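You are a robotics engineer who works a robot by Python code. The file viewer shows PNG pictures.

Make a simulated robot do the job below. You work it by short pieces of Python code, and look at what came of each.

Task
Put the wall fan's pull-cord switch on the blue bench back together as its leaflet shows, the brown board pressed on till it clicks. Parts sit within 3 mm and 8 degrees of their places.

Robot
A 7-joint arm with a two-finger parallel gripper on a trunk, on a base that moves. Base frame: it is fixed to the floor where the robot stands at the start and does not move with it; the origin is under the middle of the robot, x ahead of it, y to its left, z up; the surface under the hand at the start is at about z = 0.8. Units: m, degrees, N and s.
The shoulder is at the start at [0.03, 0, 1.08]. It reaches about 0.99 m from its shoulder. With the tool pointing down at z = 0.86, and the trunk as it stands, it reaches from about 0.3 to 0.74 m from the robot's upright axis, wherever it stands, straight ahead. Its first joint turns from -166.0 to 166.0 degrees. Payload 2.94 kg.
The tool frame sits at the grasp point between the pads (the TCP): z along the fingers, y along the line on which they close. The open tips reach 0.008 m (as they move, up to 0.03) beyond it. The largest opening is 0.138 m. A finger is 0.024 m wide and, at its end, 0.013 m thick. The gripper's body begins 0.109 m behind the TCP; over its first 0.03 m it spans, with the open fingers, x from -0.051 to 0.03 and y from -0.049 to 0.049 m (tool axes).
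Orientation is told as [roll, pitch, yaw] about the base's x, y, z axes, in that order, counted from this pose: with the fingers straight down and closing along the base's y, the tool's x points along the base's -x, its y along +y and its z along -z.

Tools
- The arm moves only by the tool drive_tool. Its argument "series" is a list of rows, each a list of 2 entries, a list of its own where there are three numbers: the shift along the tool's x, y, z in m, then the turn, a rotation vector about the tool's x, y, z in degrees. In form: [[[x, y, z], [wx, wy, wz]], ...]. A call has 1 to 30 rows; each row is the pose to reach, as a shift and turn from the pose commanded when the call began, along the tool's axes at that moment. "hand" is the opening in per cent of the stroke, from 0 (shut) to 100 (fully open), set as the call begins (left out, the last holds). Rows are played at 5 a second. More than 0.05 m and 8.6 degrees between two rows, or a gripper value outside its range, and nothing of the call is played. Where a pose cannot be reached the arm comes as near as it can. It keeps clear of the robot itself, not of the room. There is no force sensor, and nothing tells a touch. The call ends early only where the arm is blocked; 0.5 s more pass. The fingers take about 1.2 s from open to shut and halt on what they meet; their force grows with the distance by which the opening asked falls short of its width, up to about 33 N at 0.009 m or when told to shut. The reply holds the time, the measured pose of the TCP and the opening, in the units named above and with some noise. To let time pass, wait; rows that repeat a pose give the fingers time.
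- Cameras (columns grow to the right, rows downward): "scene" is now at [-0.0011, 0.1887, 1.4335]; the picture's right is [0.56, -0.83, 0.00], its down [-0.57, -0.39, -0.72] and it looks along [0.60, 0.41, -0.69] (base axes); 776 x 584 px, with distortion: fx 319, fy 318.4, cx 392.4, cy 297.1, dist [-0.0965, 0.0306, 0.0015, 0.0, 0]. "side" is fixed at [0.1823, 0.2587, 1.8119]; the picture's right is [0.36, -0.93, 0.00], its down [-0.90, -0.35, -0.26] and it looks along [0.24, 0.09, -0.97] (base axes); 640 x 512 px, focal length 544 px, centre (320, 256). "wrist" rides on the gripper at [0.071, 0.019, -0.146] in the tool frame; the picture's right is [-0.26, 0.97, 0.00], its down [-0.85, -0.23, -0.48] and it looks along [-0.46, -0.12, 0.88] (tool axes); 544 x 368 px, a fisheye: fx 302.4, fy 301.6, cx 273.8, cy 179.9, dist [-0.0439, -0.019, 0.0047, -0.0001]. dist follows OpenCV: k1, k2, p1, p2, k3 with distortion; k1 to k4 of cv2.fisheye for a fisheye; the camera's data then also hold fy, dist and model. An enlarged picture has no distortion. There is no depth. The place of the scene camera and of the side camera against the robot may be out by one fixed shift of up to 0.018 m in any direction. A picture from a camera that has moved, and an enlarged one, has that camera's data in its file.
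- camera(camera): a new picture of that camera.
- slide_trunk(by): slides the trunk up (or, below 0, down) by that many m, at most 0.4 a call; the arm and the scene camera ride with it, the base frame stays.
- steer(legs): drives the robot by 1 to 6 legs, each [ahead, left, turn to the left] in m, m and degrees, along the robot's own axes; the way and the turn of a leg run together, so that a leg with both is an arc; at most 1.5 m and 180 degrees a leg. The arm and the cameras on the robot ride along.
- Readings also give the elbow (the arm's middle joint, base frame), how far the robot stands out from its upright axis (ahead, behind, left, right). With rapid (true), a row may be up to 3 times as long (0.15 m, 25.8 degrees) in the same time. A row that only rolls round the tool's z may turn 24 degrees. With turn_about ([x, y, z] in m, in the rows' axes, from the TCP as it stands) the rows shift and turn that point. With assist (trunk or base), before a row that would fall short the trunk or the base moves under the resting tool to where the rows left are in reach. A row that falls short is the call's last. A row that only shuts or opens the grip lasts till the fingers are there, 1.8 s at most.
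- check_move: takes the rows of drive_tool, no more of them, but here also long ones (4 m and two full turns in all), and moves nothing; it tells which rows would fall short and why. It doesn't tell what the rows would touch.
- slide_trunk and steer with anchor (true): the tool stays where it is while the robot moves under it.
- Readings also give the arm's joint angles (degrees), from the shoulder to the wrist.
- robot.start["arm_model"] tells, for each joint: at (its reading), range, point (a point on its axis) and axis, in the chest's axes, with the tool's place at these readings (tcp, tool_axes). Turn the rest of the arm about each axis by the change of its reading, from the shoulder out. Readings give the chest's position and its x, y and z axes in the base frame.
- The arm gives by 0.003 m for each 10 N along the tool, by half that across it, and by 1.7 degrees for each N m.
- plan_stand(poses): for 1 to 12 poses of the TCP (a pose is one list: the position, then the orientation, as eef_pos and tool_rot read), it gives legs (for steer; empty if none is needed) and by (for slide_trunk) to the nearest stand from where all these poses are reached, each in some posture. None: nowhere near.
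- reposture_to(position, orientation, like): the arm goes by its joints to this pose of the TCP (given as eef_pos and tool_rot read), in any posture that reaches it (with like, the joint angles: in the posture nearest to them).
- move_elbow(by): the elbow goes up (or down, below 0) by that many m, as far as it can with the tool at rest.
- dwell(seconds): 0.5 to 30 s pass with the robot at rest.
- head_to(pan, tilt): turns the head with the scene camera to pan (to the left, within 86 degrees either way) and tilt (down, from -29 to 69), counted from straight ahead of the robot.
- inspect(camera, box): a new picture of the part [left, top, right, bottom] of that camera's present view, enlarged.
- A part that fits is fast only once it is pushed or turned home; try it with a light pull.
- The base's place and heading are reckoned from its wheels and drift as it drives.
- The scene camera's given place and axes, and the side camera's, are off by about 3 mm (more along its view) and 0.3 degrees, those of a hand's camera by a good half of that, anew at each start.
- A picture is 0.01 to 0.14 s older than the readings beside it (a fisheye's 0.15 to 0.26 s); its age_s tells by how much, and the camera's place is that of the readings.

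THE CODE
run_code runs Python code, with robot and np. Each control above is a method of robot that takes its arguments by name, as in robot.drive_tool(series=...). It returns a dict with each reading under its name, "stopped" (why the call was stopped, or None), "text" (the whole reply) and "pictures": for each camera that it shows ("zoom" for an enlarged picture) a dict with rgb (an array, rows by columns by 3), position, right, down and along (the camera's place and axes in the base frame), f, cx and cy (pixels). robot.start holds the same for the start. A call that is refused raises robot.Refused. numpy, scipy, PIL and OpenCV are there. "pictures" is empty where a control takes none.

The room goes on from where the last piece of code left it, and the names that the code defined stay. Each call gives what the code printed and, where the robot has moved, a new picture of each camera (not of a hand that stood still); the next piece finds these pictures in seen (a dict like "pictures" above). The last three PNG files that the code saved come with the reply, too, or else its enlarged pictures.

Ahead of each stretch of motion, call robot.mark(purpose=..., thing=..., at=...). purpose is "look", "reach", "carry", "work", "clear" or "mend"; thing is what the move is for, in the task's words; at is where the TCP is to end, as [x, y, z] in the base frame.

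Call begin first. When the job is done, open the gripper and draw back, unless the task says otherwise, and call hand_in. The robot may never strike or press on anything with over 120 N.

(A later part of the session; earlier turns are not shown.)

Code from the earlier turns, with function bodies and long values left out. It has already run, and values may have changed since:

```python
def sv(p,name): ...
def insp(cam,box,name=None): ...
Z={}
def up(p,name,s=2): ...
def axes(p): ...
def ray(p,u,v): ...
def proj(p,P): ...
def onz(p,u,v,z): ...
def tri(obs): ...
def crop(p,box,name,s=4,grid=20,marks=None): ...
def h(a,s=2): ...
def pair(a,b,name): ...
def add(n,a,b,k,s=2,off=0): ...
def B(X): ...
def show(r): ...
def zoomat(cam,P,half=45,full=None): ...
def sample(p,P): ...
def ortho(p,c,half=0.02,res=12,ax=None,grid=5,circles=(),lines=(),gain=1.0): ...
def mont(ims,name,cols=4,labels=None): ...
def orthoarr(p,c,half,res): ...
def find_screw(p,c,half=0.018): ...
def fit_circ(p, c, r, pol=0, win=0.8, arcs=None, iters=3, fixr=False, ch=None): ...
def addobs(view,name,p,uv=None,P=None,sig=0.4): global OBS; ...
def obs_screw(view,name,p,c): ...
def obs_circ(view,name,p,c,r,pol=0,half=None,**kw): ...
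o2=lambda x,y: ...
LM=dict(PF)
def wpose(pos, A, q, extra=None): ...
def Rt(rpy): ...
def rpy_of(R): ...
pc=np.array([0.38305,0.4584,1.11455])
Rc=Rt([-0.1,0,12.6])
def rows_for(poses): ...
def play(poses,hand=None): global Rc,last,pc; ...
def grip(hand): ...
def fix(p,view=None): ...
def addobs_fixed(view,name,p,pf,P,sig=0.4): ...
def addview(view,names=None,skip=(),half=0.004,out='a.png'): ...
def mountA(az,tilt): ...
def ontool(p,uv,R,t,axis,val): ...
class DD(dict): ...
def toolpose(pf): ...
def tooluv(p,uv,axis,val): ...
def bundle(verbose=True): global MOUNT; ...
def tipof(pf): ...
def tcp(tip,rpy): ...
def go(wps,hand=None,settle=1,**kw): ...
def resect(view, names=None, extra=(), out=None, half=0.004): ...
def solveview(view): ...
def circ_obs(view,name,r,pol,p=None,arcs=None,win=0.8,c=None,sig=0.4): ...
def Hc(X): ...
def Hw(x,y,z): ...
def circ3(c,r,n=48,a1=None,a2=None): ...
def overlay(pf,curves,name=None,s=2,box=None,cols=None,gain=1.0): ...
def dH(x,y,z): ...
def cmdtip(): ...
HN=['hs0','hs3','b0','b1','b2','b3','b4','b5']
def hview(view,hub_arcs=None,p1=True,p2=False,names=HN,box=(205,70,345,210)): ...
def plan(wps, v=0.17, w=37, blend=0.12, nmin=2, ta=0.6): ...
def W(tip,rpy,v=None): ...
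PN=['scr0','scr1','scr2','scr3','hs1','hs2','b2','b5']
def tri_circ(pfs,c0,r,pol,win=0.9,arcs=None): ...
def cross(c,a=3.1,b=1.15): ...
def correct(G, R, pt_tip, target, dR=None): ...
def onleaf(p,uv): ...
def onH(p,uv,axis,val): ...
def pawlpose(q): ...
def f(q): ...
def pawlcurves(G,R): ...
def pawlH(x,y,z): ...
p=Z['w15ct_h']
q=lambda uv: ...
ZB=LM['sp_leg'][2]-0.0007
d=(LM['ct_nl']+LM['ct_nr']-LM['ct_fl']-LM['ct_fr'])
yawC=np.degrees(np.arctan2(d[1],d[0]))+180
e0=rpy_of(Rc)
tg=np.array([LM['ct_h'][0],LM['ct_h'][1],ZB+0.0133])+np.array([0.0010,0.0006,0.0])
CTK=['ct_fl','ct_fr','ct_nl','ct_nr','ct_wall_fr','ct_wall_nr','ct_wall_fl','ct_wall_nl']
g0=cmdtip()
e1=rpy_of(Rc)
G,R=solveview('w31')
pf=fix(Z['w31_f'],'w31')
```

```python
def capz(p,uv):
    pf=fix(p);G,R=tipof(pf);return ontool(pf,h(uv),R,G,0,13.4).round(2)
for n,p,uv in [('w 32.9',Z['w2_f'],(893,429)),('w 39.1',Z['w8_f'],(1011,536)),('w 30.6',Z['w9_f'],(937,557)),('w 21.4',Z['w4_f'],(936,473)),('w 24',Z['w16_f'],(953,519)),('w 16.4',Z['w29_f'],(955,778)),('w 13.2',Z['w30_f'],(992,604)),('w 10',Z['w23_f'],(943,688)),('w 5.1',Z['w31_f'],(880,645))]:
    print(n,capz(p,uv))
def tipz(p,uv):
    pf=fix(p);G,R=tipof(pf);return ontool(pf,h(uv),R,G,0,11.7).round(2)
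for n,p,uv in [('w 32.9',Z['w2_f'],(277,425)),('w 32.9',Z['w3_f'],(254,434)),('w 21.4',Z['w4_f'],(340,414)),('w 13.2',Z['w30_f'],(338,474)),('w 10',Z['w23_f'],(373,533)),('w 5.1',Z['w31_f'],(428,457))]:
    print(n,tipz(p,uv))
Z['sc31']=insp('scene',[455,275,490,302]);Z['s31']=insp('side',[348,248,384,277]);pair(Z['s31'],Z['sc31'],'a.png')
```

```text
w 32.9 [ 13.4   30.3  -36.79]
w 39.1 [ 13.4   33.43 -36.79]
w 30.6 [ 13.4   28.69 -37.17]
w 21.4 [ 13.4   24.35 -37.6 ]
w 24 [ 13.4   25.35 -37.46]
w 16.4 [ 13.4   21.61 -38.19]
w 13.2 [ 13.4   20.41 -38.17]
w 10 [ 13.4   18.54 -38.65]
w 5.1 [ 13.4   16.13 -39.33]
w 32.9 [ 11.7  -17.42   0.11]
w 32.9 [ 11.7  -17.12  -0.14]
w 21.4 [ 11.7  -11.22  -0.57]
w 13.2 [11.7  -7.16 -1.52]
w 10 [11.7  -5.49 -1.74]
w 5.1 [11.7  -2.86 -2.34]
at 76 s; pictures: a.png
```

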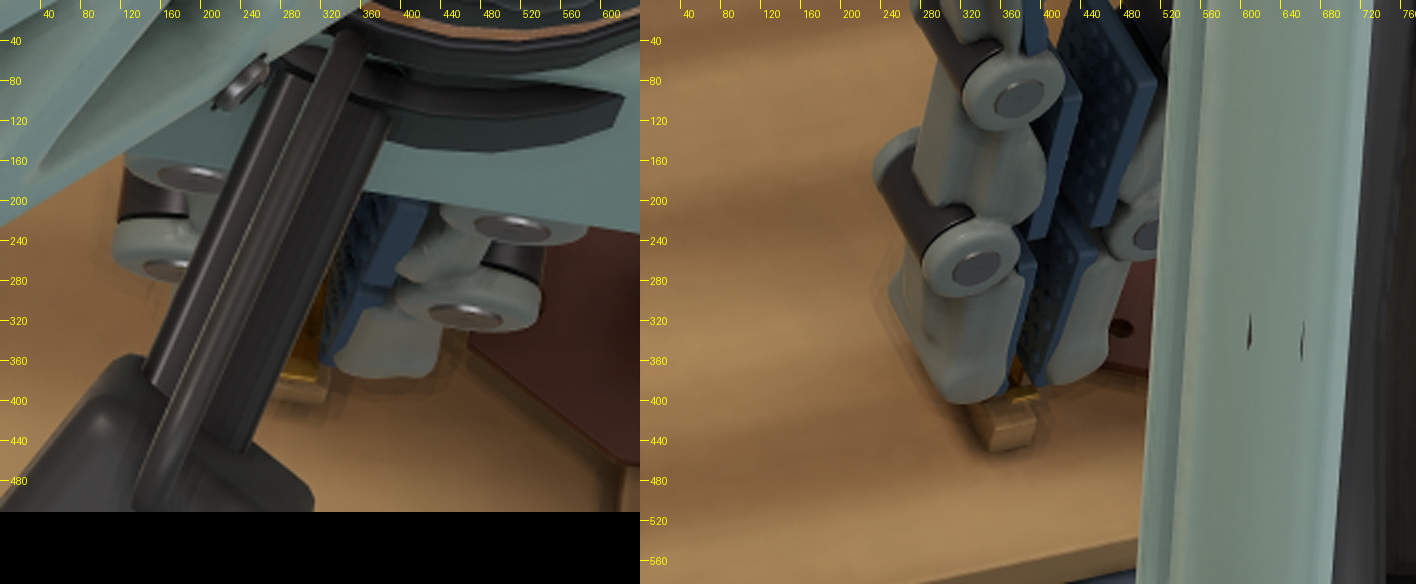

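```python
g0=cmdtip();e1=rpy_of(Rc)
robot.mark(purpose='mend',thing='brass contact',at=tcp(g0+dH(0,0,-2.05),e1)[0].tolist())
P_=lambda d:(tcp(g0+d,e1)[0],Rc.copy())
play([P_(dH(0,0,1.8))]*2)
play([P_(dH(0,0,1.8)),P_(dH(0,0,1.8)),P_(dH(0,0.1,0.5)),P_(dH(0,0.2,-1.2)),P_(dH(0,0.2,-2.05)),P_(dH(0,0.2,-2.05)),P_(dH(0,0.2,-2.05))],hand=9)
addview('w32',PN,out=None);solveview('w32')
Z['w32_f']=insp('wrist',[235,110,305,180])
circ_obs('w32','bd_h2',2.3,0,win=0.6);G,R=solveview('w32');pf=fix(Z['w32_f'],'w32')
c,r_,e=fit_circ(pf,LM['ct_h']+dH(-0.6,0,0),2.4,0,win=0.8)
print('hole in tip frame',R.T@(c-G)*1e3,r_,'tip above board',(G[2]-ZB)*1e3)
overlay(pf,[LM[k] for k in CTK]+[circ3(c,2.42)],'a.png',2,cols=[(0,255,0)]*9,gain=1.5)
```

```text
t 76.6 stopped None eef [0.442, 0.2781, 0.8511] [0.2, -0.1, 12.2] w 0.0028 err mm [-1.5 -0.3 -0.9] j [12.8, 32.1, -15.7, 109.0, 13.2, 40.6, -35.9] chest z 1.0795
t 78.4 stopped None eef [0.4427, 0.2784, 0.847] [0.2, -0.1, 12.2] w 0.013 err mm [-1.  -0.  -1.2] j [12.9, 32.6, -15.6, 108.8, 13.3, 40.3, -36.0] chest z 1.0796
['scr0 0.77 True', 'scr1 0.49 False', 'scr2 0.83 True', 'scr3 0.84 True', 'hs1 0.82 True', 'hs2 0.76 True', 'b2 0.92 True']
w32 corr [ 0.36 -0.28  0.71] [-0.16 -0.04  0.02] res {'scr0': 0.4, 'scr2': 1.5, 'scr3': 0.3, 'hs1': 1.4, 'hs2': 0.8, 'b2': 0.6}
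  tip [0.4425 0.2783 0.8187] [ 0.06 -0.09 12.18] true-cmd mm [-1.13 -0.1   0.17]
w32 bd_h2 off [0.27 0.05 0.  ] r 2.31 e 0.035
w32 corr [ 0.25 -0.35  0.67] [-0.14 -0.05  0.  ] res {'scr0': 0.5, 'scr2': 1.8, 'scr3': 1.9, 'hs1': 1.2, 'hs2': 0.8, 'b2': 0.3, 'bd_h2': 2.3}
  tip [0.4425 0.2783 0.8186] [ 0.07 -0.11 12.16] true-cmd mm [-1.19 -0.13  0.15]
hole in tip frame [0.9547 0.2621 1.0916] 2.3586532404898466 tip above board 9.29617819130657
at 78 s; pictures: scene, wrist, side, a.png
```

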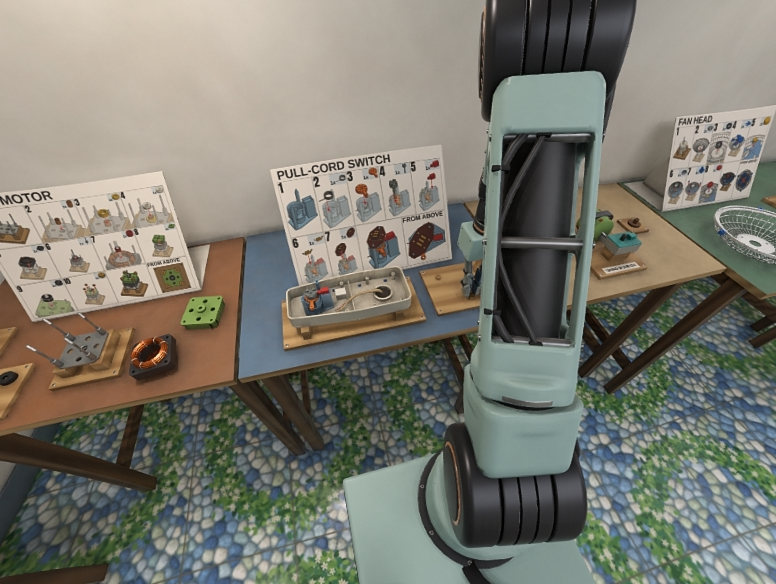

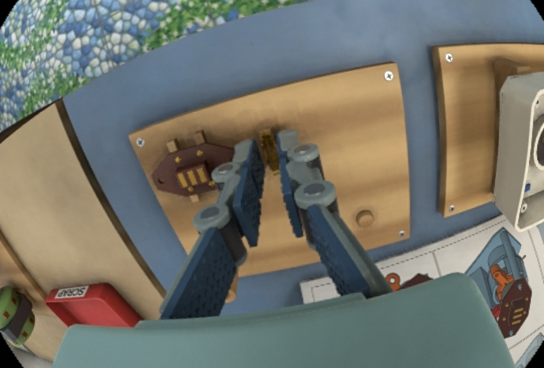

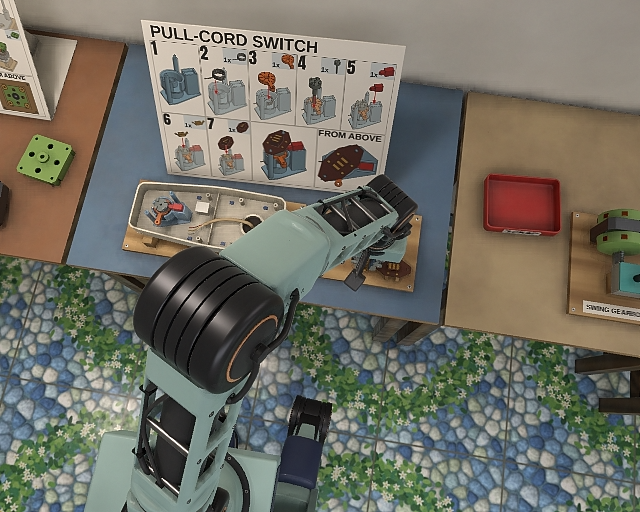

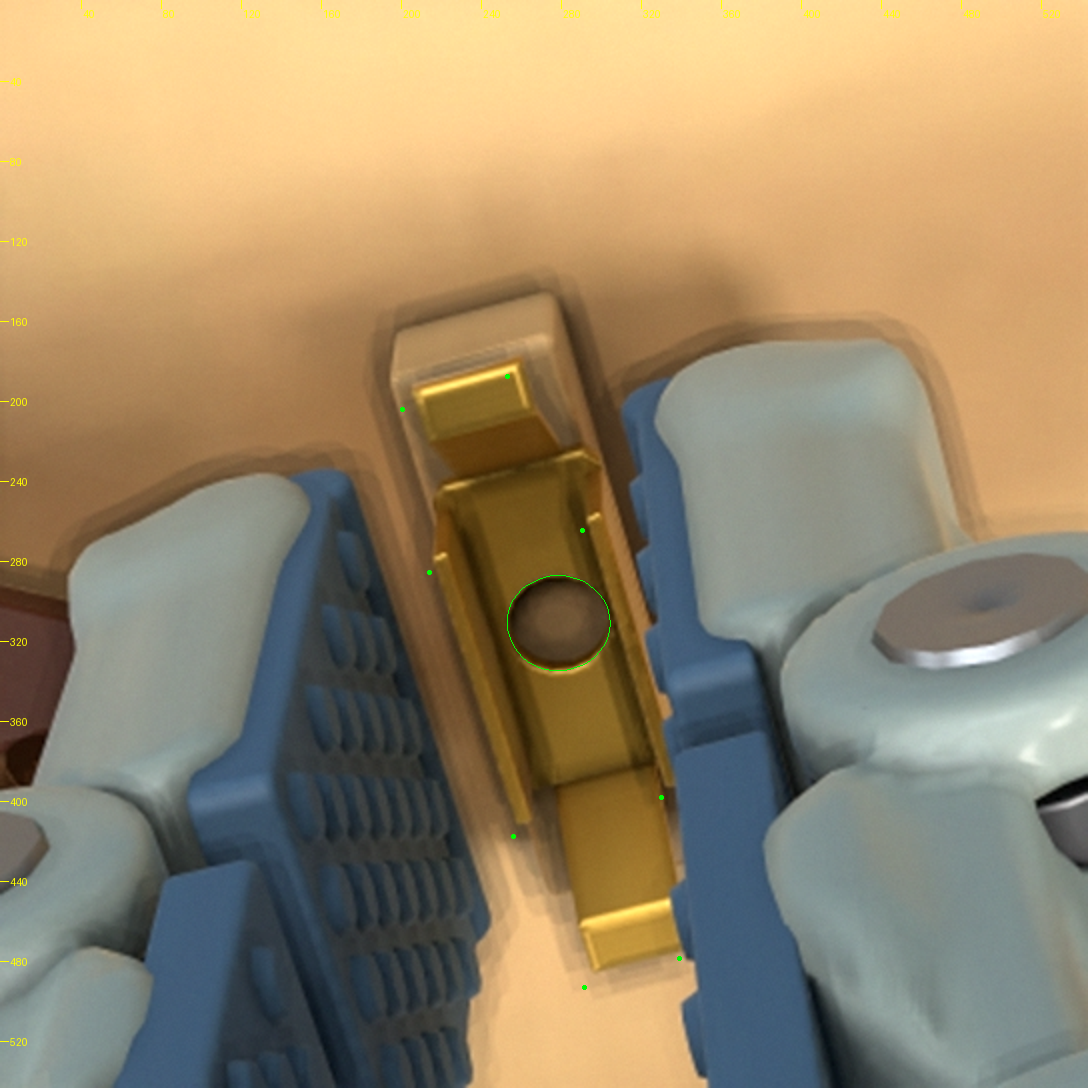

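```python
g0=cmdtip();e1=rpy_of(Rc)
play([P_(dH(-0.1,0,-1.1))]*3)
addview('w33',PN,out=None);G,R=solveview('w33');print('tip above board',(G[2]-ZB)*1e3)
assert (G[2]-ZB)<0.0089
r=grip(3.5)
addview('w34',PN,out=None);solveview('w34')
Z['w34_f']=insp('wrist',[235,110,305,180])
circ_obs('w34','bd_h2',2.3,0,win=0.6);G,R=solveview('w34');pf=fix(Z['w34_f'],'w34')
print('tip above board',(G[2]-ZB)*1e3)
overlay(pf,[LM[k] for k in CTK]+[circ3(c,2.42)],'a.png',2,cols=[(0,255,0)]*9,gain=1.5)
```

```text
t 79.1 stopped None eef [0.4426, 0.2785, 0.8472] [0.2, -0.1, 12.2] w 0.013 err mm [-1.  -0.   0.1] j [12.9, 32.7, -15.5, 108.9, 13.3, 40.2, -36.0] chest z 1.0796
['scr0 0.77 True', 'scr1 0.49 False', 'scr2 0.82 True', 'scr3 0.84 True', 'hs1 0.82 True', 'hs2 0.76 True', 'b2 0.92 True']
w33 corr [ 0.32 -0.51  0.73] [-0.14 -0.03 -0.03] res {'scr0': 0.2, 'scr2': 1.2, 'scr3': 0.2, 'hs1': 1.2, 'hs2': 0.5, 'b2': 0.5}
  tip [0.4424 0.2783 0.8177] [ 0.03 -0.09 12.17] true-cmd mm [-1.23 -0.21  0.29]
tip above board 8.341289280314857
t 79.9 stopped None eef [0.4426, 0.2785, 0.8471] [0.2, -0.1, 12.2] w 0.008 err mm [-1. -0.  0.] j [12.9, 32.7, -15.6, 108.9, 13.3, 40.2, -36.0] chest z 1.0796
['scr0 0.77 True', 'scr1 0.47 False', 'scr2 0.83 True', 'scr3 0.84 True', 'hs1 0.82 True', 'hs2 0.76 True', 'b2 0.93 True']
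w34 corr [ 0.23 -0.44  0.7 ] [-0.13 -0.04 -0.03] res {'scr0': 0.2, 'scr2': 1.2, 'scr3': 0.1, 'hs1': 1.1, 'hs2': 0.5, 'b2': 0.4}
  tip [0.4423 0.2783 0.8176] [ 0.05 -0.09 12.16] true-cmd mm [-1.34 -0.22  0.26]
w34 bd_h2 off [ 0.21 -0.01  0.  ] r 2.31 e 0.036
w34 corr [ 0.17 -0.51  0.65] [-0.11 -0.04 -0.04] res {'scr0': 0.4, 'scr2': 1.4, 'scr3': 1.3, 'hs1': 1.1, 'hs2': 0.6, 'b2': 0.3, 'bd_h2': 1.7}
  tip [0.4423 0.2783 0.8176] [ 0.06 -0.1  12.15] true-cmd mm [-1.38 -0.24  0.22]
tip above board 8.269852904536968
at 80 s; pictures: scene, wrist, side, a.png
```

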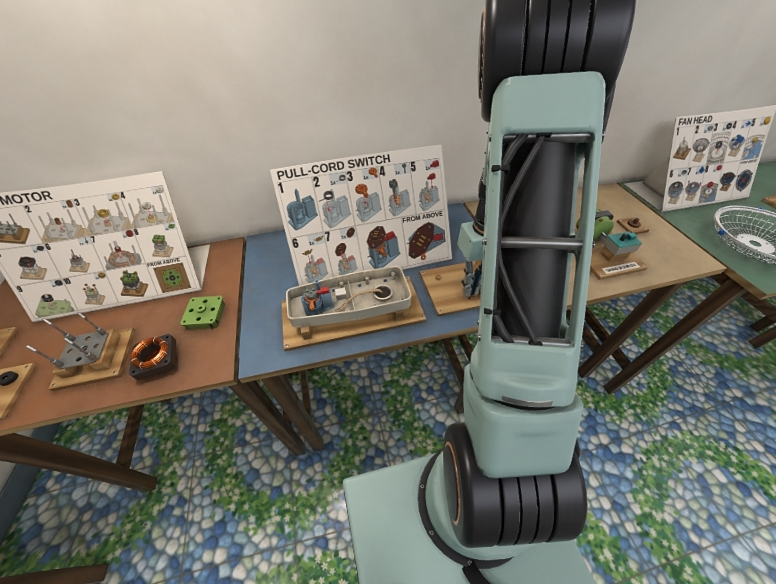

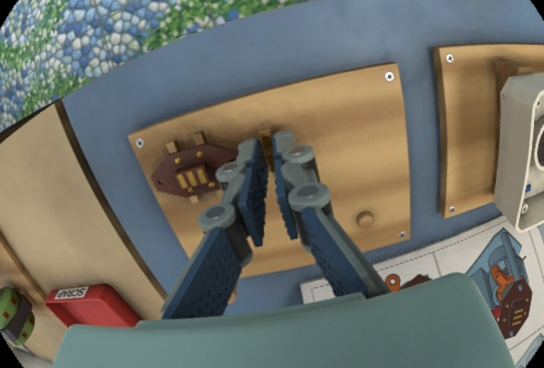

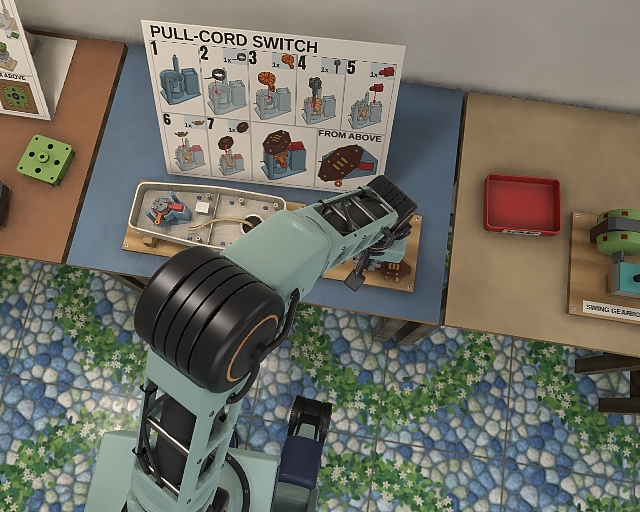

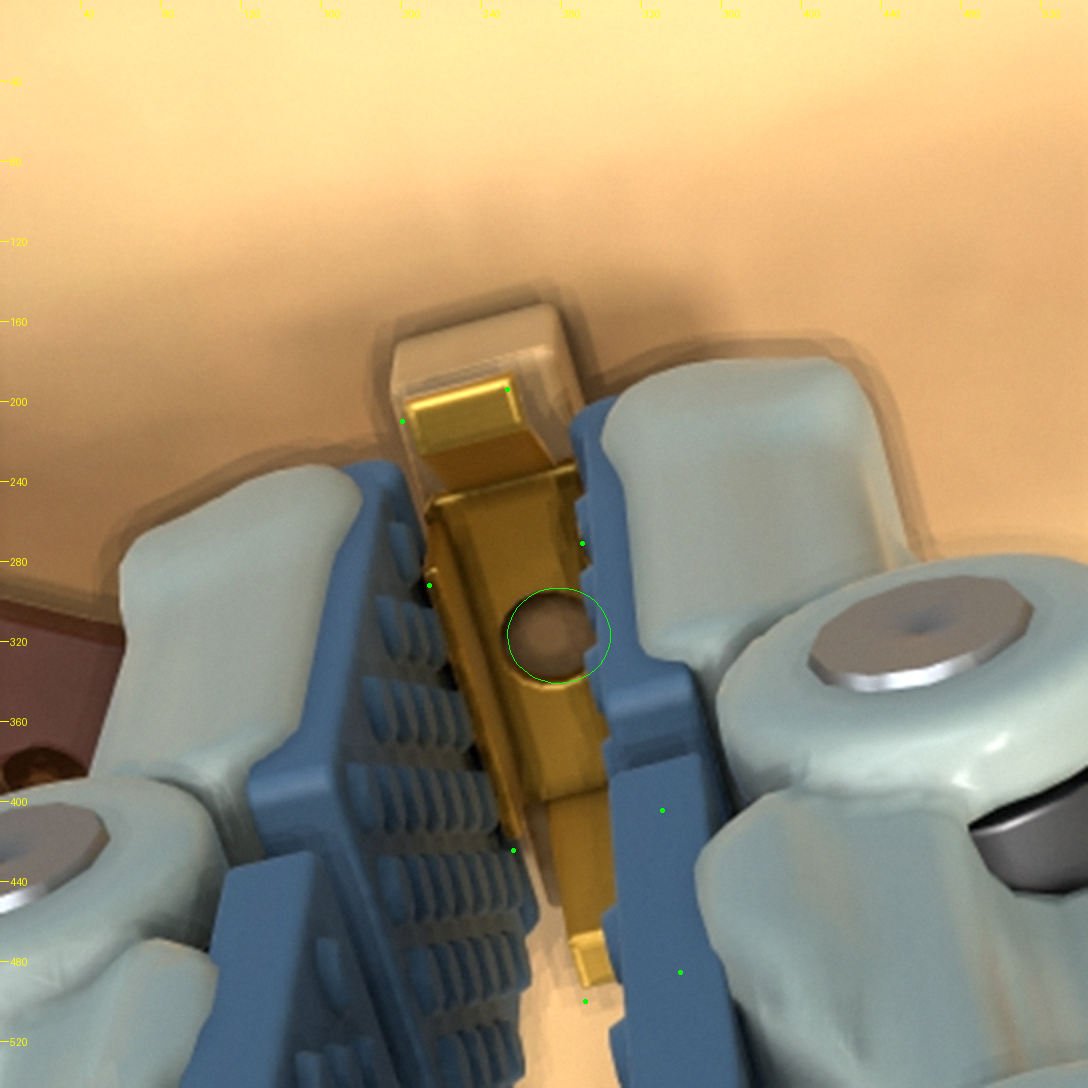

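```python
c2,r_,e=fit_circ(pf,c+dH(0.3,0,0),2.37,0,win=0.6,arcs=[(-115,105)],fixr=True)
CH=R.T@(c2-G);CW=R.T@(onz(pf,*h((459,388)),LM['ct_nl'][2])-G);print(CH*1e3,CW*1e3,e)
PIN=Hw(0.38,0.11,23.8)
yaw=-77.72+0.5
g0=cmdtip();y0=rpy_of(Rc)[2]
tg=Hw(0.4,0.15,27.6)-Rt([0,0,yaw])@CH+np.array([0.0011,0.0003,0.0003])+dH(-0.2,0,0);print(Hc(tg))
robot.mark(purpose='carry',thing='brass contact',at=tcp(tg-[0,0,0.007],yaw)[0].tolist())
go([W(g0+[0,0,0.04],y0,0.1),W(g0+[-0.005,0.03,0.11],y0-8),W(tg+dH(35,0,36),yaw+8),W(tg+dH(2,0,26),yaw,0.12),W(tg+dH(0,0,14),yaw,0.06),W(tg,yaw,0.04)],settle=2)
pf,G,R=hview('w35',p1=True,p2=False,names=HN,box=(235,110,305,180))
print('hole',Hc(G+R@CH),'wing',Hc(G+R@CW))
def rotorcv(c=(0.45,0.2)):
    return [circ3(Hw(0.38,0.11,23.8),1.15),circ3(Hw(0.4,0.15,19.4),1.9),circ3(Hw(*c,19.4),12)]
overlay(pf,[circ3(G+R@CH,2.37),G+R@CW]+rotorcv(),'a.png',2,gain=1.5,cols=[(0,255,0)]*2+[(255,0,255)]*3)
Z['s35']=insp('side',[140,186,190,226]);Z['sc35']=insp('scene',[298,282,328,305])
cv_=[circ3(G+R@CH,2.37),G+R@CW]
mont([overlay(fix(Z['s35'],'side'),cv_,None,1,gain=1.3),overlay(fix(Z['sc35'],'scene1'),cv_,None,1,gain=1.3)],'c.png',2)
```

```text
[ 0.7473 -0.1899  0.0652] [15.7436 -0.1251 -6.1247] 0.017663540844939082
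[ 0.89  1.49 27.97]
t 84.8 stopped None eef [0.3925, 0.6506, 0.9336] [0.1, 0.3, -77.2] w 0.008 err mm [0.7 0.  0.5] j [-39.9, 27.4, -24.3, 101.8, 14.0, 53.6, 99.5] chest z 1.0798
['hs0 0.85 True', 'hs3 0.87 True', 'b0 0.94 True', 'b1 0.39 False', 'b2 0.41 False', 'b3 0.36 False', 'b4 0.93 True']
w35 corr [-0.48  0.03 -1.05] [ 0.04 -0.09  0.01] res {'hs0': 0.7, 'hs3': 0.7, 'b0': 0.7, 'b4': 0.2}
  tip [0.391  0.6505 0.9027] [  0.12   0.27 -77.24] true-cmd mm [-0.78 -0.11 -0.72]
w35 p1sh off [-0.11 -0.18  0.  ] r 4.03 e 0.041
w35 corr [-0.25  0.36 -1.2 ] [-0.03 -0.04 -0.  ] res {'hs0': 0.5, 'hs3': 0.8, 'b0': 1.6, 'b4': 0.5, 'p1sh': 0.6}
  tip [0.3911 0.6506 0.9027] [  0.06   0.22 -77.26] true-cmd mm [-0.71  0.01 -0.78]
tip H [ 0.73  0.8  27.18] cmd H [ 0.89  1.49 27.97]
hole [-0.02  0.6  27.12] wing [-14.99   0.54  33.36]
at 85 s; pictures: scene, wrist, side, b.png, a.png, c.png
```

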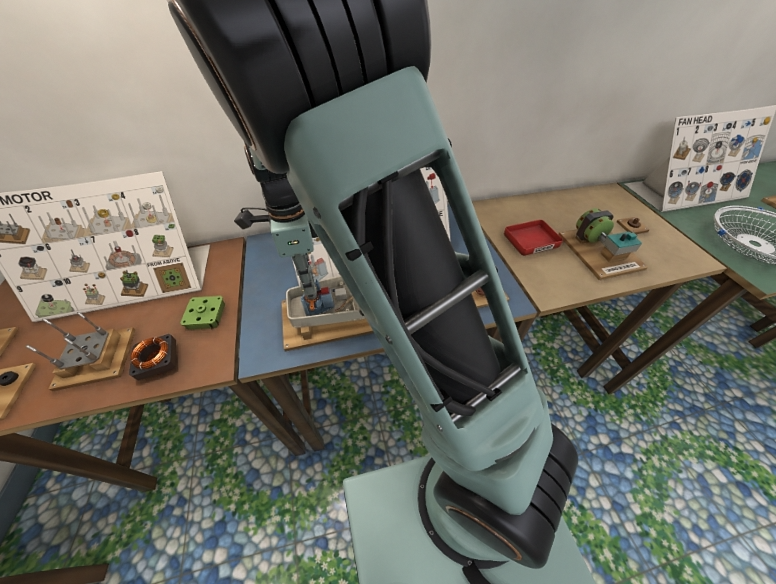

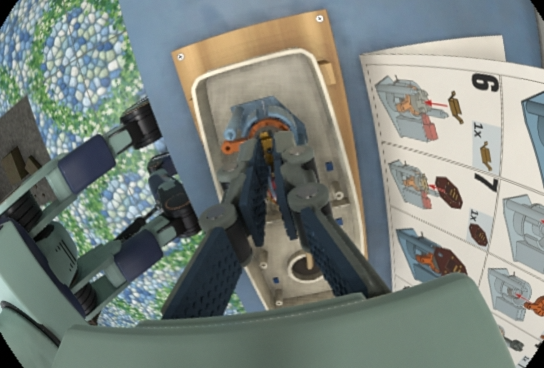

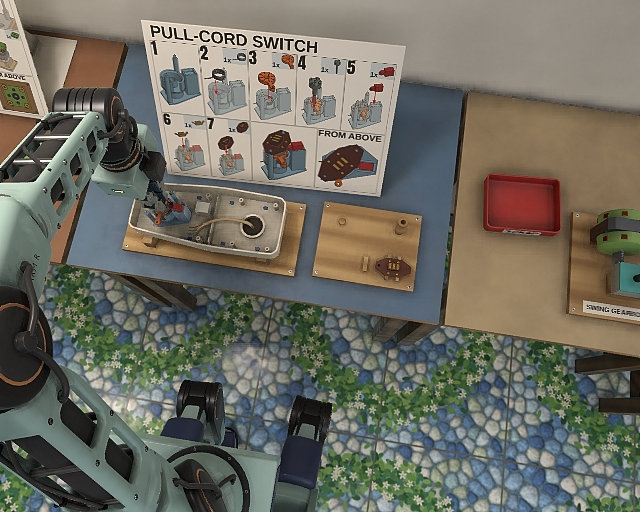

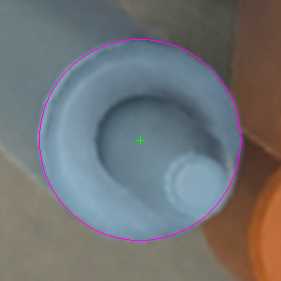

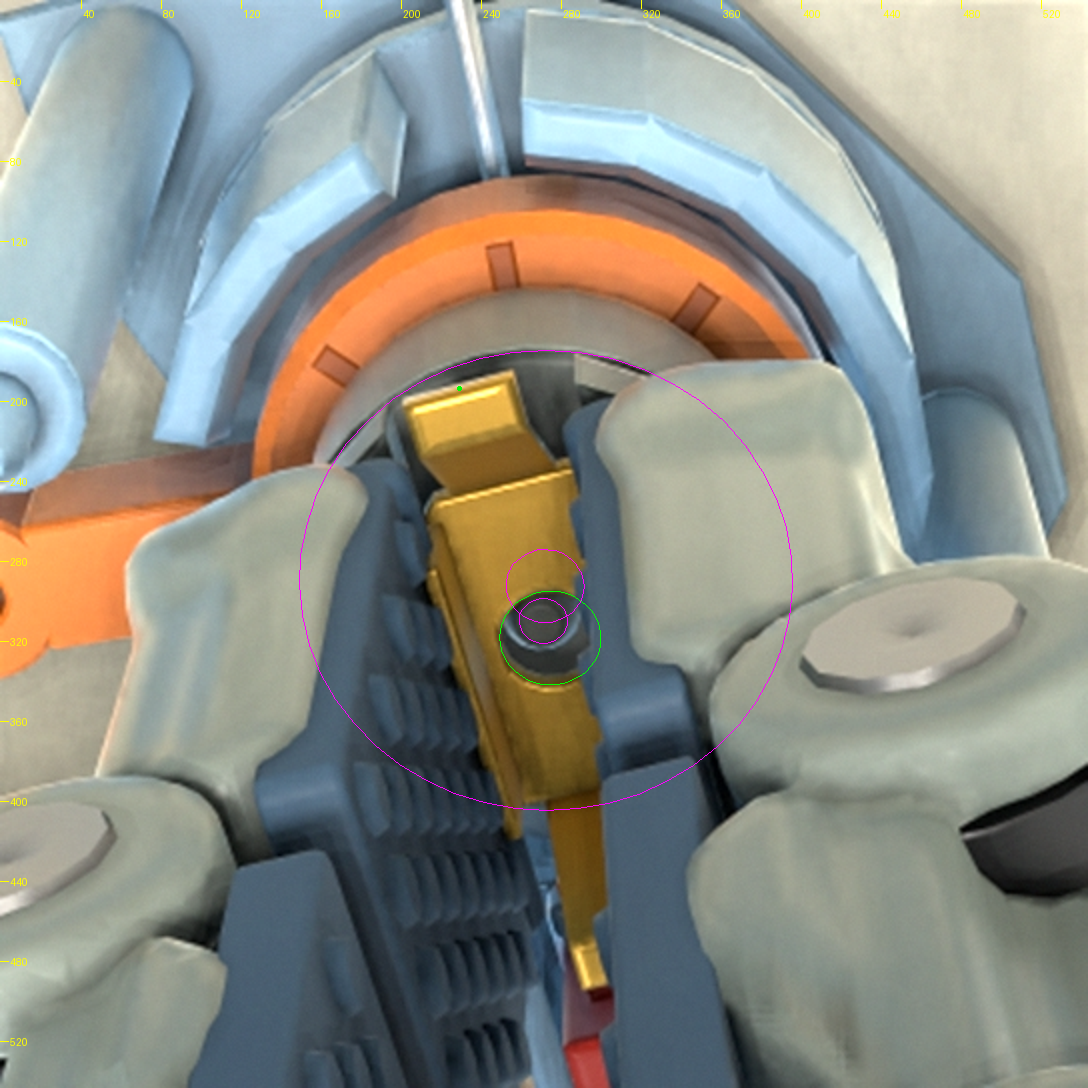

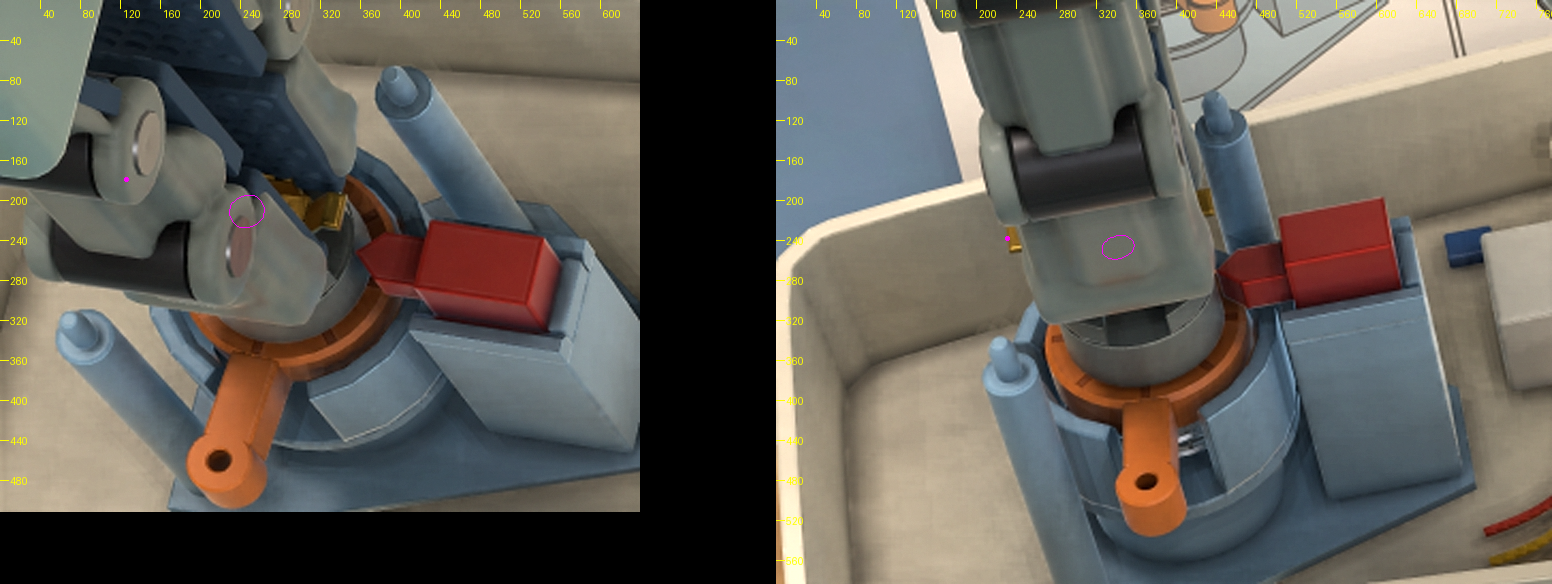

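```python
g0=cmdtip();e1=rpy_of(Rc)
go([W(g0+dH(0.25,-0.4,-1.2),e1,0.004),W(g0+dH(0.25,-0.4,-3.8),e1,0.007)],settle=2)
pf,G,R=hview('w36',p1=True,p2=False,names=HN,box=(235,110,305,180))
print('hole',Hc(G+R@CH),'wing',Hc(G+R@CW))
overlay(pf,[circ3(G+R@CH,2.37),G+R@CW]+rotorcv(),'a.png',2,gain=1.5,cols=[(0,255,0)]*2+[(255,0,255)]*3)
```

```text
t 86.7 stopped None eef [0.3902, 0.6498, 0.9298] [0.1, 0.3, -77.2] w 0.008 err mm [-1.2 -0.4  0.5] j [-39.9, 27.5, -24.2, 102.2, 14.1, 53.1, 99.4] chest z 1.0798
['hs0 0.86 True', 'hs3 0.86 True', 'b0 0.93 True', 'b1 0.39 False', 'b2 0.34 False', 'b3 0.37 False', 'b4 0.93 True']
w36 corr [-0.19  1.08 -1.58] [ 0.07 -0.07 -0.01] res {'hs0': 0.6, 'hs3': 0.5, 'b0': 0.5, 'b4': 0.3}
  tip [0.3903 0.6499 0.8996] [  0.02   0.3  -77.25] true-cmd mm [-1.18 -0.32 -0.05]
w36 p1sh off [ 0.04 -0.16  0.  ] r 4.03 e 0.045
w36 corr [-0.34  1.37 -1.68] [ 0.01 -0.1  -0.  ] res {'hs0': 0.2, 'hs3': 0.2, 'b0': 0.8, 'b4': 0.6, 'p1sh': 0.4}
  tip [0.3902 0.65   0.8996] [  0.04   0.23 -77.24] true-cmd mm [-1.23 -0.21 -0.07]
tip H [ 1.08 -0.16 24.09] cmd H [ 1.14  1.09 24.17]
hole [ 0.34 -0.35 24.03] wing [-14.63  -0.42  30.28]
at 87 s; pictures: scene, wrist, side, b.png, a.png
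```

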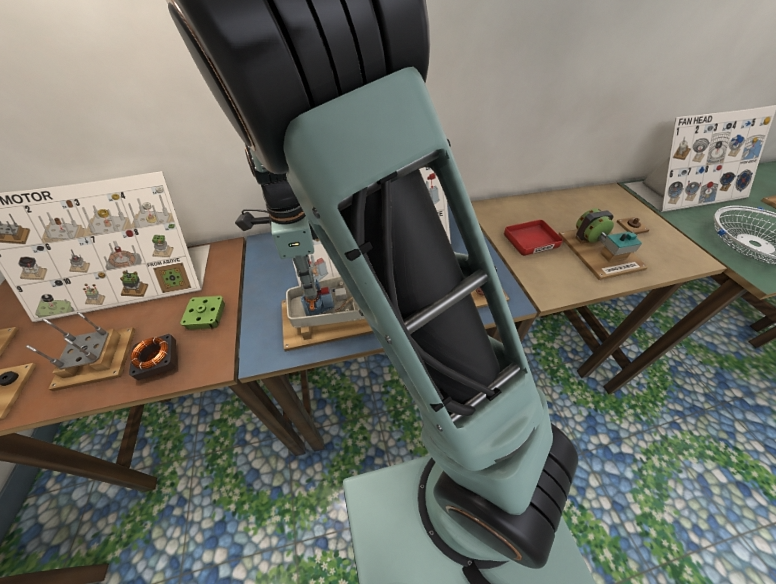

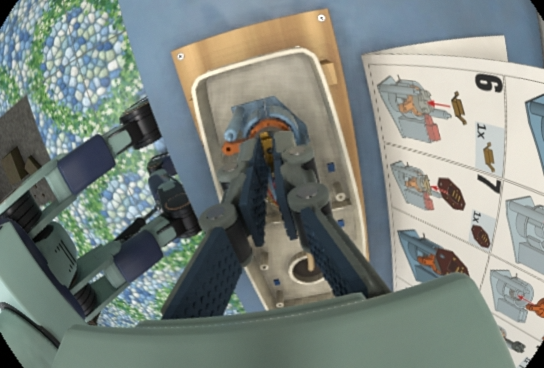

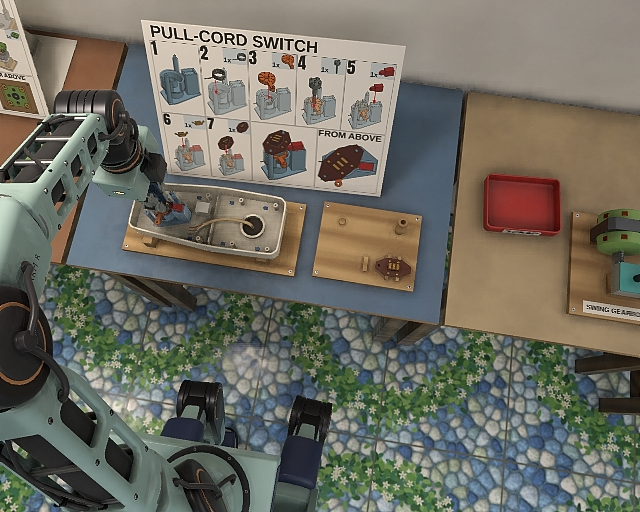

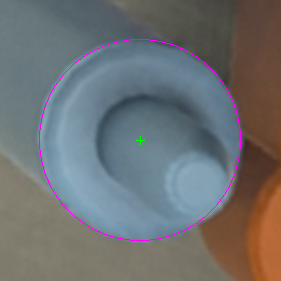

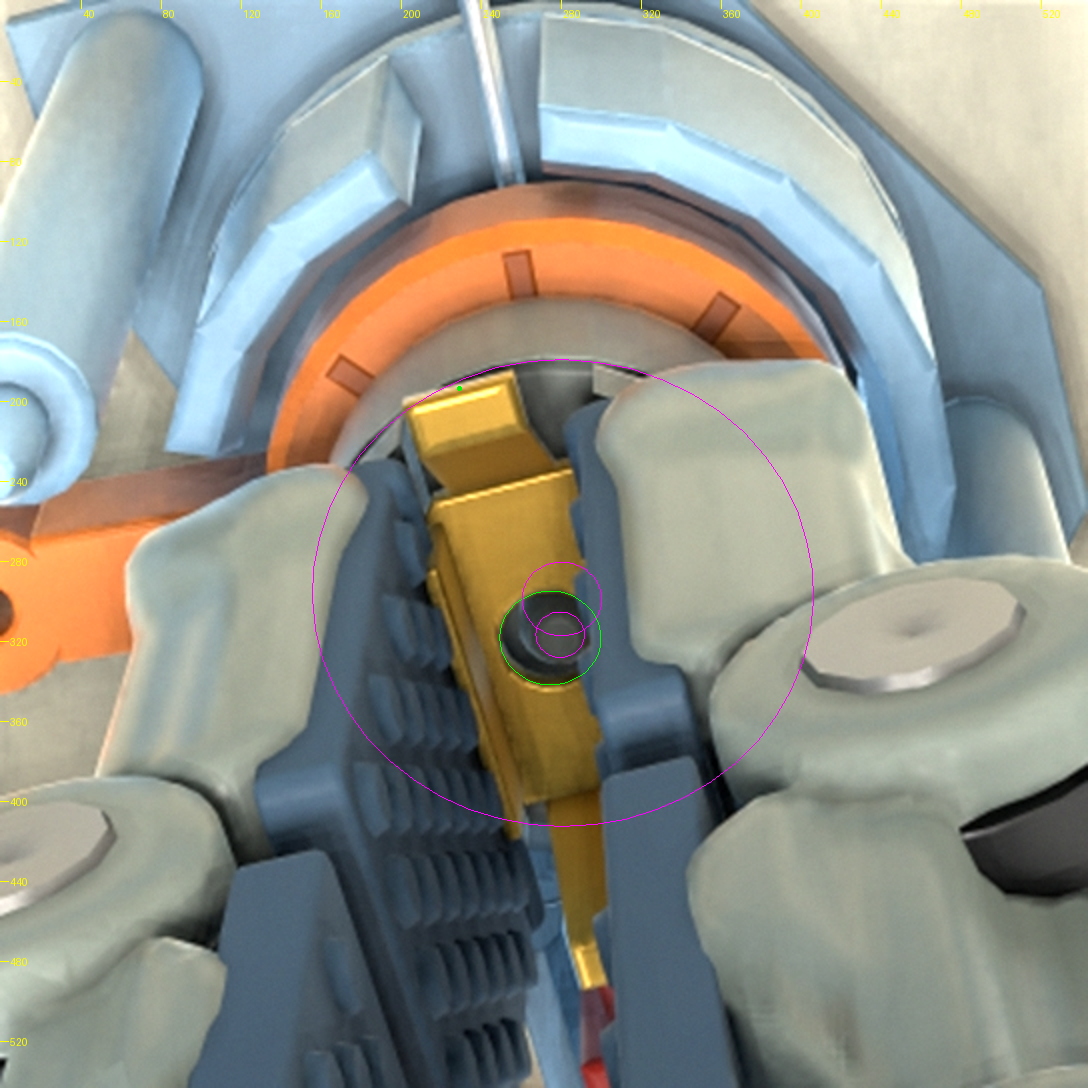

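```python
g0=cmdtip();e1=rpy_of(Rc)
go([W(g0+dH(0,0.25,-2.7),e1,0.005)],settle=2)
pf,G,R=hview('w37',p1=True,p2=False,names=HN,box=(235,110,305,180))
print('hole',Hc(G+R@CH),'wing',Hc(G+R@CW))
overlay(pf,[circ3(G+R@CH,2.37),G+R@CW]+rotorcv(),'a.png',2,gain=1.5,cols=[(0,255,0)]*2+[(255,0,255)]*3)
```

```text
t 88.4 stopped None eef [0.3919, 0.6503, 0.9288] [0.1, 0.3, -77.2] w 0.008 err mm [0.2 0.  2.2] j [-39.8, 27.8, -24.2, 102.2, 14.2, 52.9, 99.2] chest z 1.0798
['hs0 0.85 True', 'hs3 0.86 True', 'b0 0.93 True', 'b1 0.39 False', 'b2 0.41 False', 'b3 0.36 False', 'b4 0.93 True']
w37 corr [-0.05 -0.07 -0.12] [-0.03 -0.07 -0.05] res {'hs0': 0.4, 'hs3': 0.3, 'b0': 0.1, 'b4': 0.2}
  tip [0.3906 0.65   0.8975] [  0.1    0.31 -77.23] true-cmd mm [-1.04 -0.34  0.57]
w37 p1sh off [-0.06 -0.16  0.  ] r 4.04 e 0.039
w37 corr [ 0.07  0.21 -0.25] [-0.09 -0.04 -0.06] res {'hs0': 0.6, 'hs3': 0.4, 'b0': 0.7, 'b4': 0.2, 'p1sh': 0.5}
  tip [0.3907 0.6501 0.8975] [  0.06   0.25 -77.25] true-cmd mm [-1.01 -0.24  0.53]
tip H [ 1.16  0.3  21.99] cmd H [ 1.14  1.34 21.47]
hole [ 0.41  0.1  21.93] wing [-14.56   0.04  28.19]
at 88 s; pictures: scene, wrist, side, b.png, a.png
```

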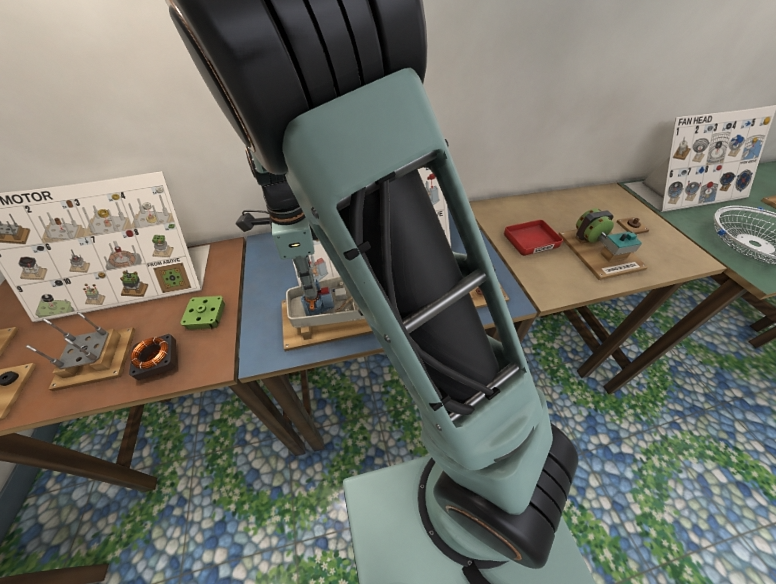

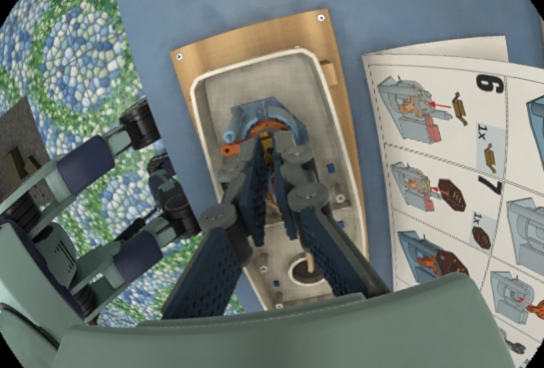

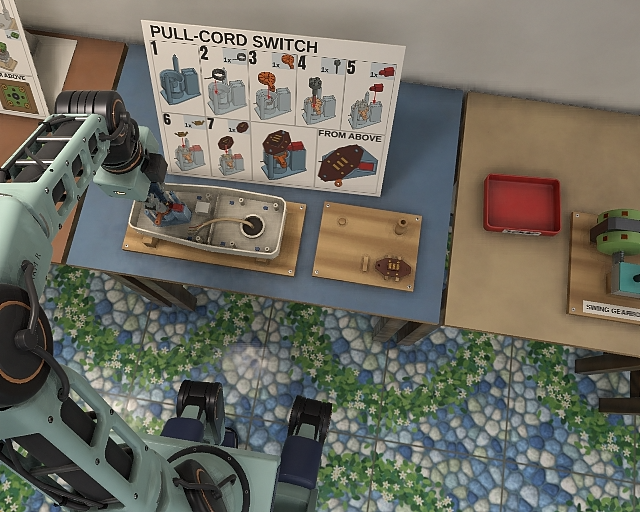

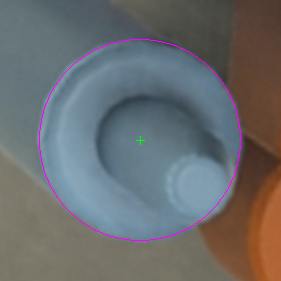

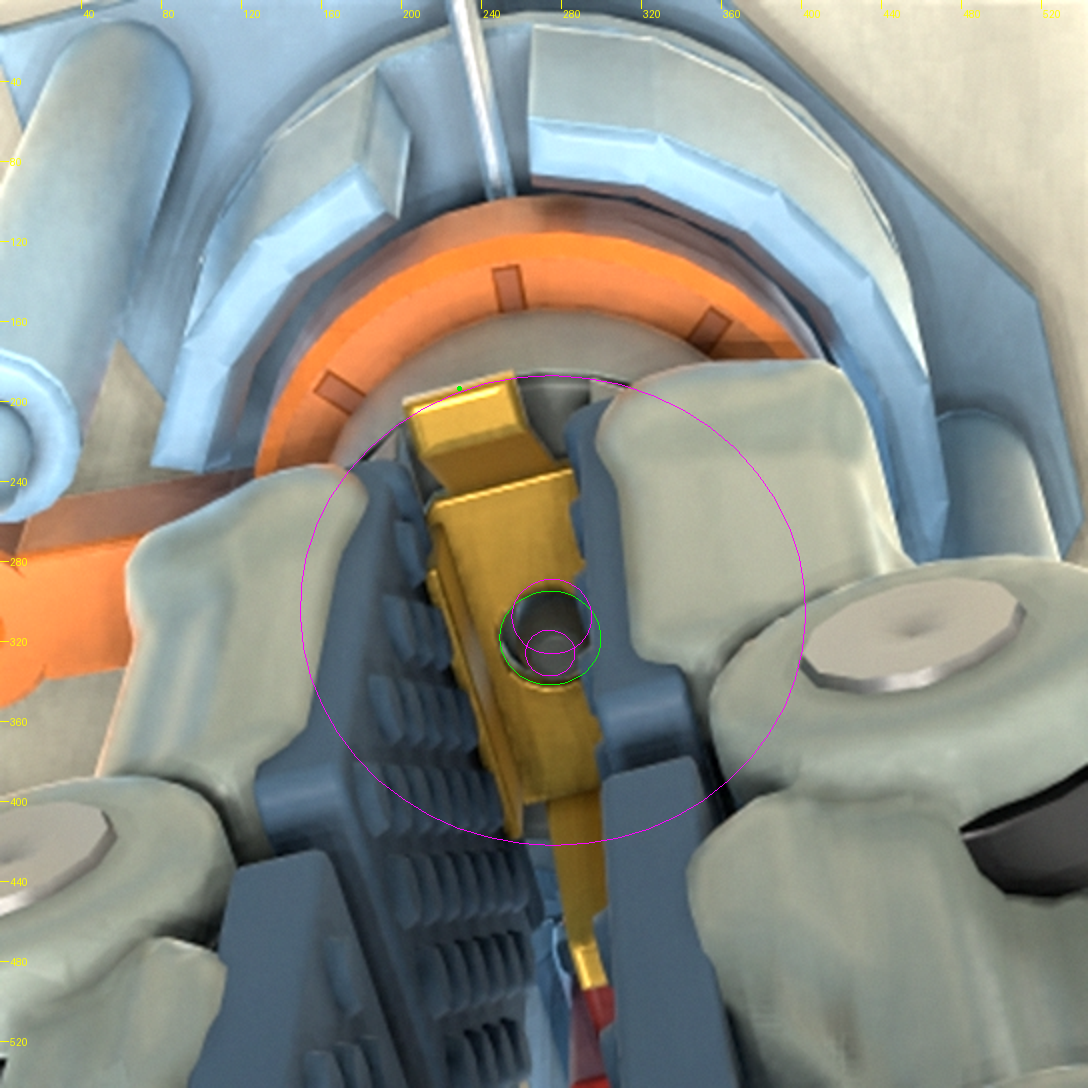

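```python
robot.mark(purpose='clear',thing='brass contact',at=pc.tolist())
r=play([(pc.copy(),Rc.copy())]*2,8.4)
pf,G,R=hview('w38',p1=True,p2=False,names=HN,box=(235,110,305,180))
def ctcv(x,y,zb):
    return [circ3(Hw(x,y,zb+0.8),2.37)]+[np.array([Hw(x+s*15,y-2.4,zb+7.0),Hw(x+s*15,y+2.4,zb+7.0)]) for s in(-1,1)]+[np.array([Hw(x-6.9,y+s*3.6,zb+6.45),Hw(x+6.9,y+s*3.6,zb+6.45)]) for s in(-1,1)]
overlay(pf,ctcv(0.4,0.1,19.4),'a.png',2,gain=1.5)
Z['s38']=insp('side',[140,186,190,226]);Z['sc38']=insp('scene',[298,282,328,305])
mont([overlay(fix(Z['s38'],'side'),ctcv(0.4,0.1,19.4),None,1,gain=1.3),overlay(fix(Z['sc38'],'scene1'),ctcv(0.4,0.1,19.4),None,1,gain=1.3)],'c.png',2)
for k in ['bd_h1','bd_h2','bd_c1','bd_c2','bd_c3','bd_c4','bd_s1','bd_s2','bd_s3','bd_s4','bd_r1']: print(k,Hc(LM[k]),round((LM[k][2]-ZB)*1e3,1))
p=Z['w15bd_s1'];crop(p,(0,0,544,544),'b.png',2,40)
```

```text
t 89.2 stopped None eef [0.392, 0.6503, 0.9291] [0.2, 0.3, -77.2] w 0.0108 err mm [0.3 0.  2.5] j [-39.8, 27.7, -24.2, 102.2, 14.2, 52.8, 99.2] chest z 1.0798
['hs0 0.86 True', 'hs3 0.86 True', 'b0 0.94 True', 'b1 0.30 False', 'b2 0.45 False', 'b3 0.32 False', 'b4 0.92 True']
w38 corr [-0.14 -0.14 -0.07] [-0.03 -0.08 -0.05] res {'hs0': 0.5, 'hs3': 0.4, 'b0': 0.2, 'b4': 0.1}
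  tip [0.3907 0.65   0.8978] [  0.16   0.33 -77.24] true-cmd mm [-0.95 -0.31  0.88]
w38 p1sh off [-0.06 -0.18  0.  ] r 4.04 e 0.040
w38 corr [-0.03  0.18 -0.21] [-0.1  -0.06 -0.06] res {'hs0': 0.5, 'hs3': 0.4, 'b0': 1.0, 'b4': 0.3, 'p1sh': 0.6}
  tip [0.3908 0.6501 0.8978] [  0.13   0.27 -77.25] true-cmd mm [-0.92 -0.19  0.83]
tip H [ 1.13  0.39 22.29] cmd H [ 1.14  1.34 21.47]
bd_h1 [400.91 -28.55 -56.67] 9.5
bd_h2 [454.93 -28.69 -56.54] 9.6
bd_c1 [414.   -11.54 -56.85] 9.3
bd_c2 [442.04 -11.68 -56.4 ] 9.7
bd_c3 [413.91 -45.71 -56.84] 9.3
bd_c4 [442.1  -45.67 -56.61] 9.5
bd_s1 [419.17 -23.52 -47.98] 18.2
bd_s2 [436.81 -33.59 -47.58] 18.6
bd_s3 [436.63 -23.78 -46.62] 19.5
bd_s4 [419.26 -33.58 -48.07] 18.1
bd_r1 [419.93 -40.26 -55.71] 10.4
at 89 s; pictures: scene, wrist, side, a.png, c.png, b.png
```

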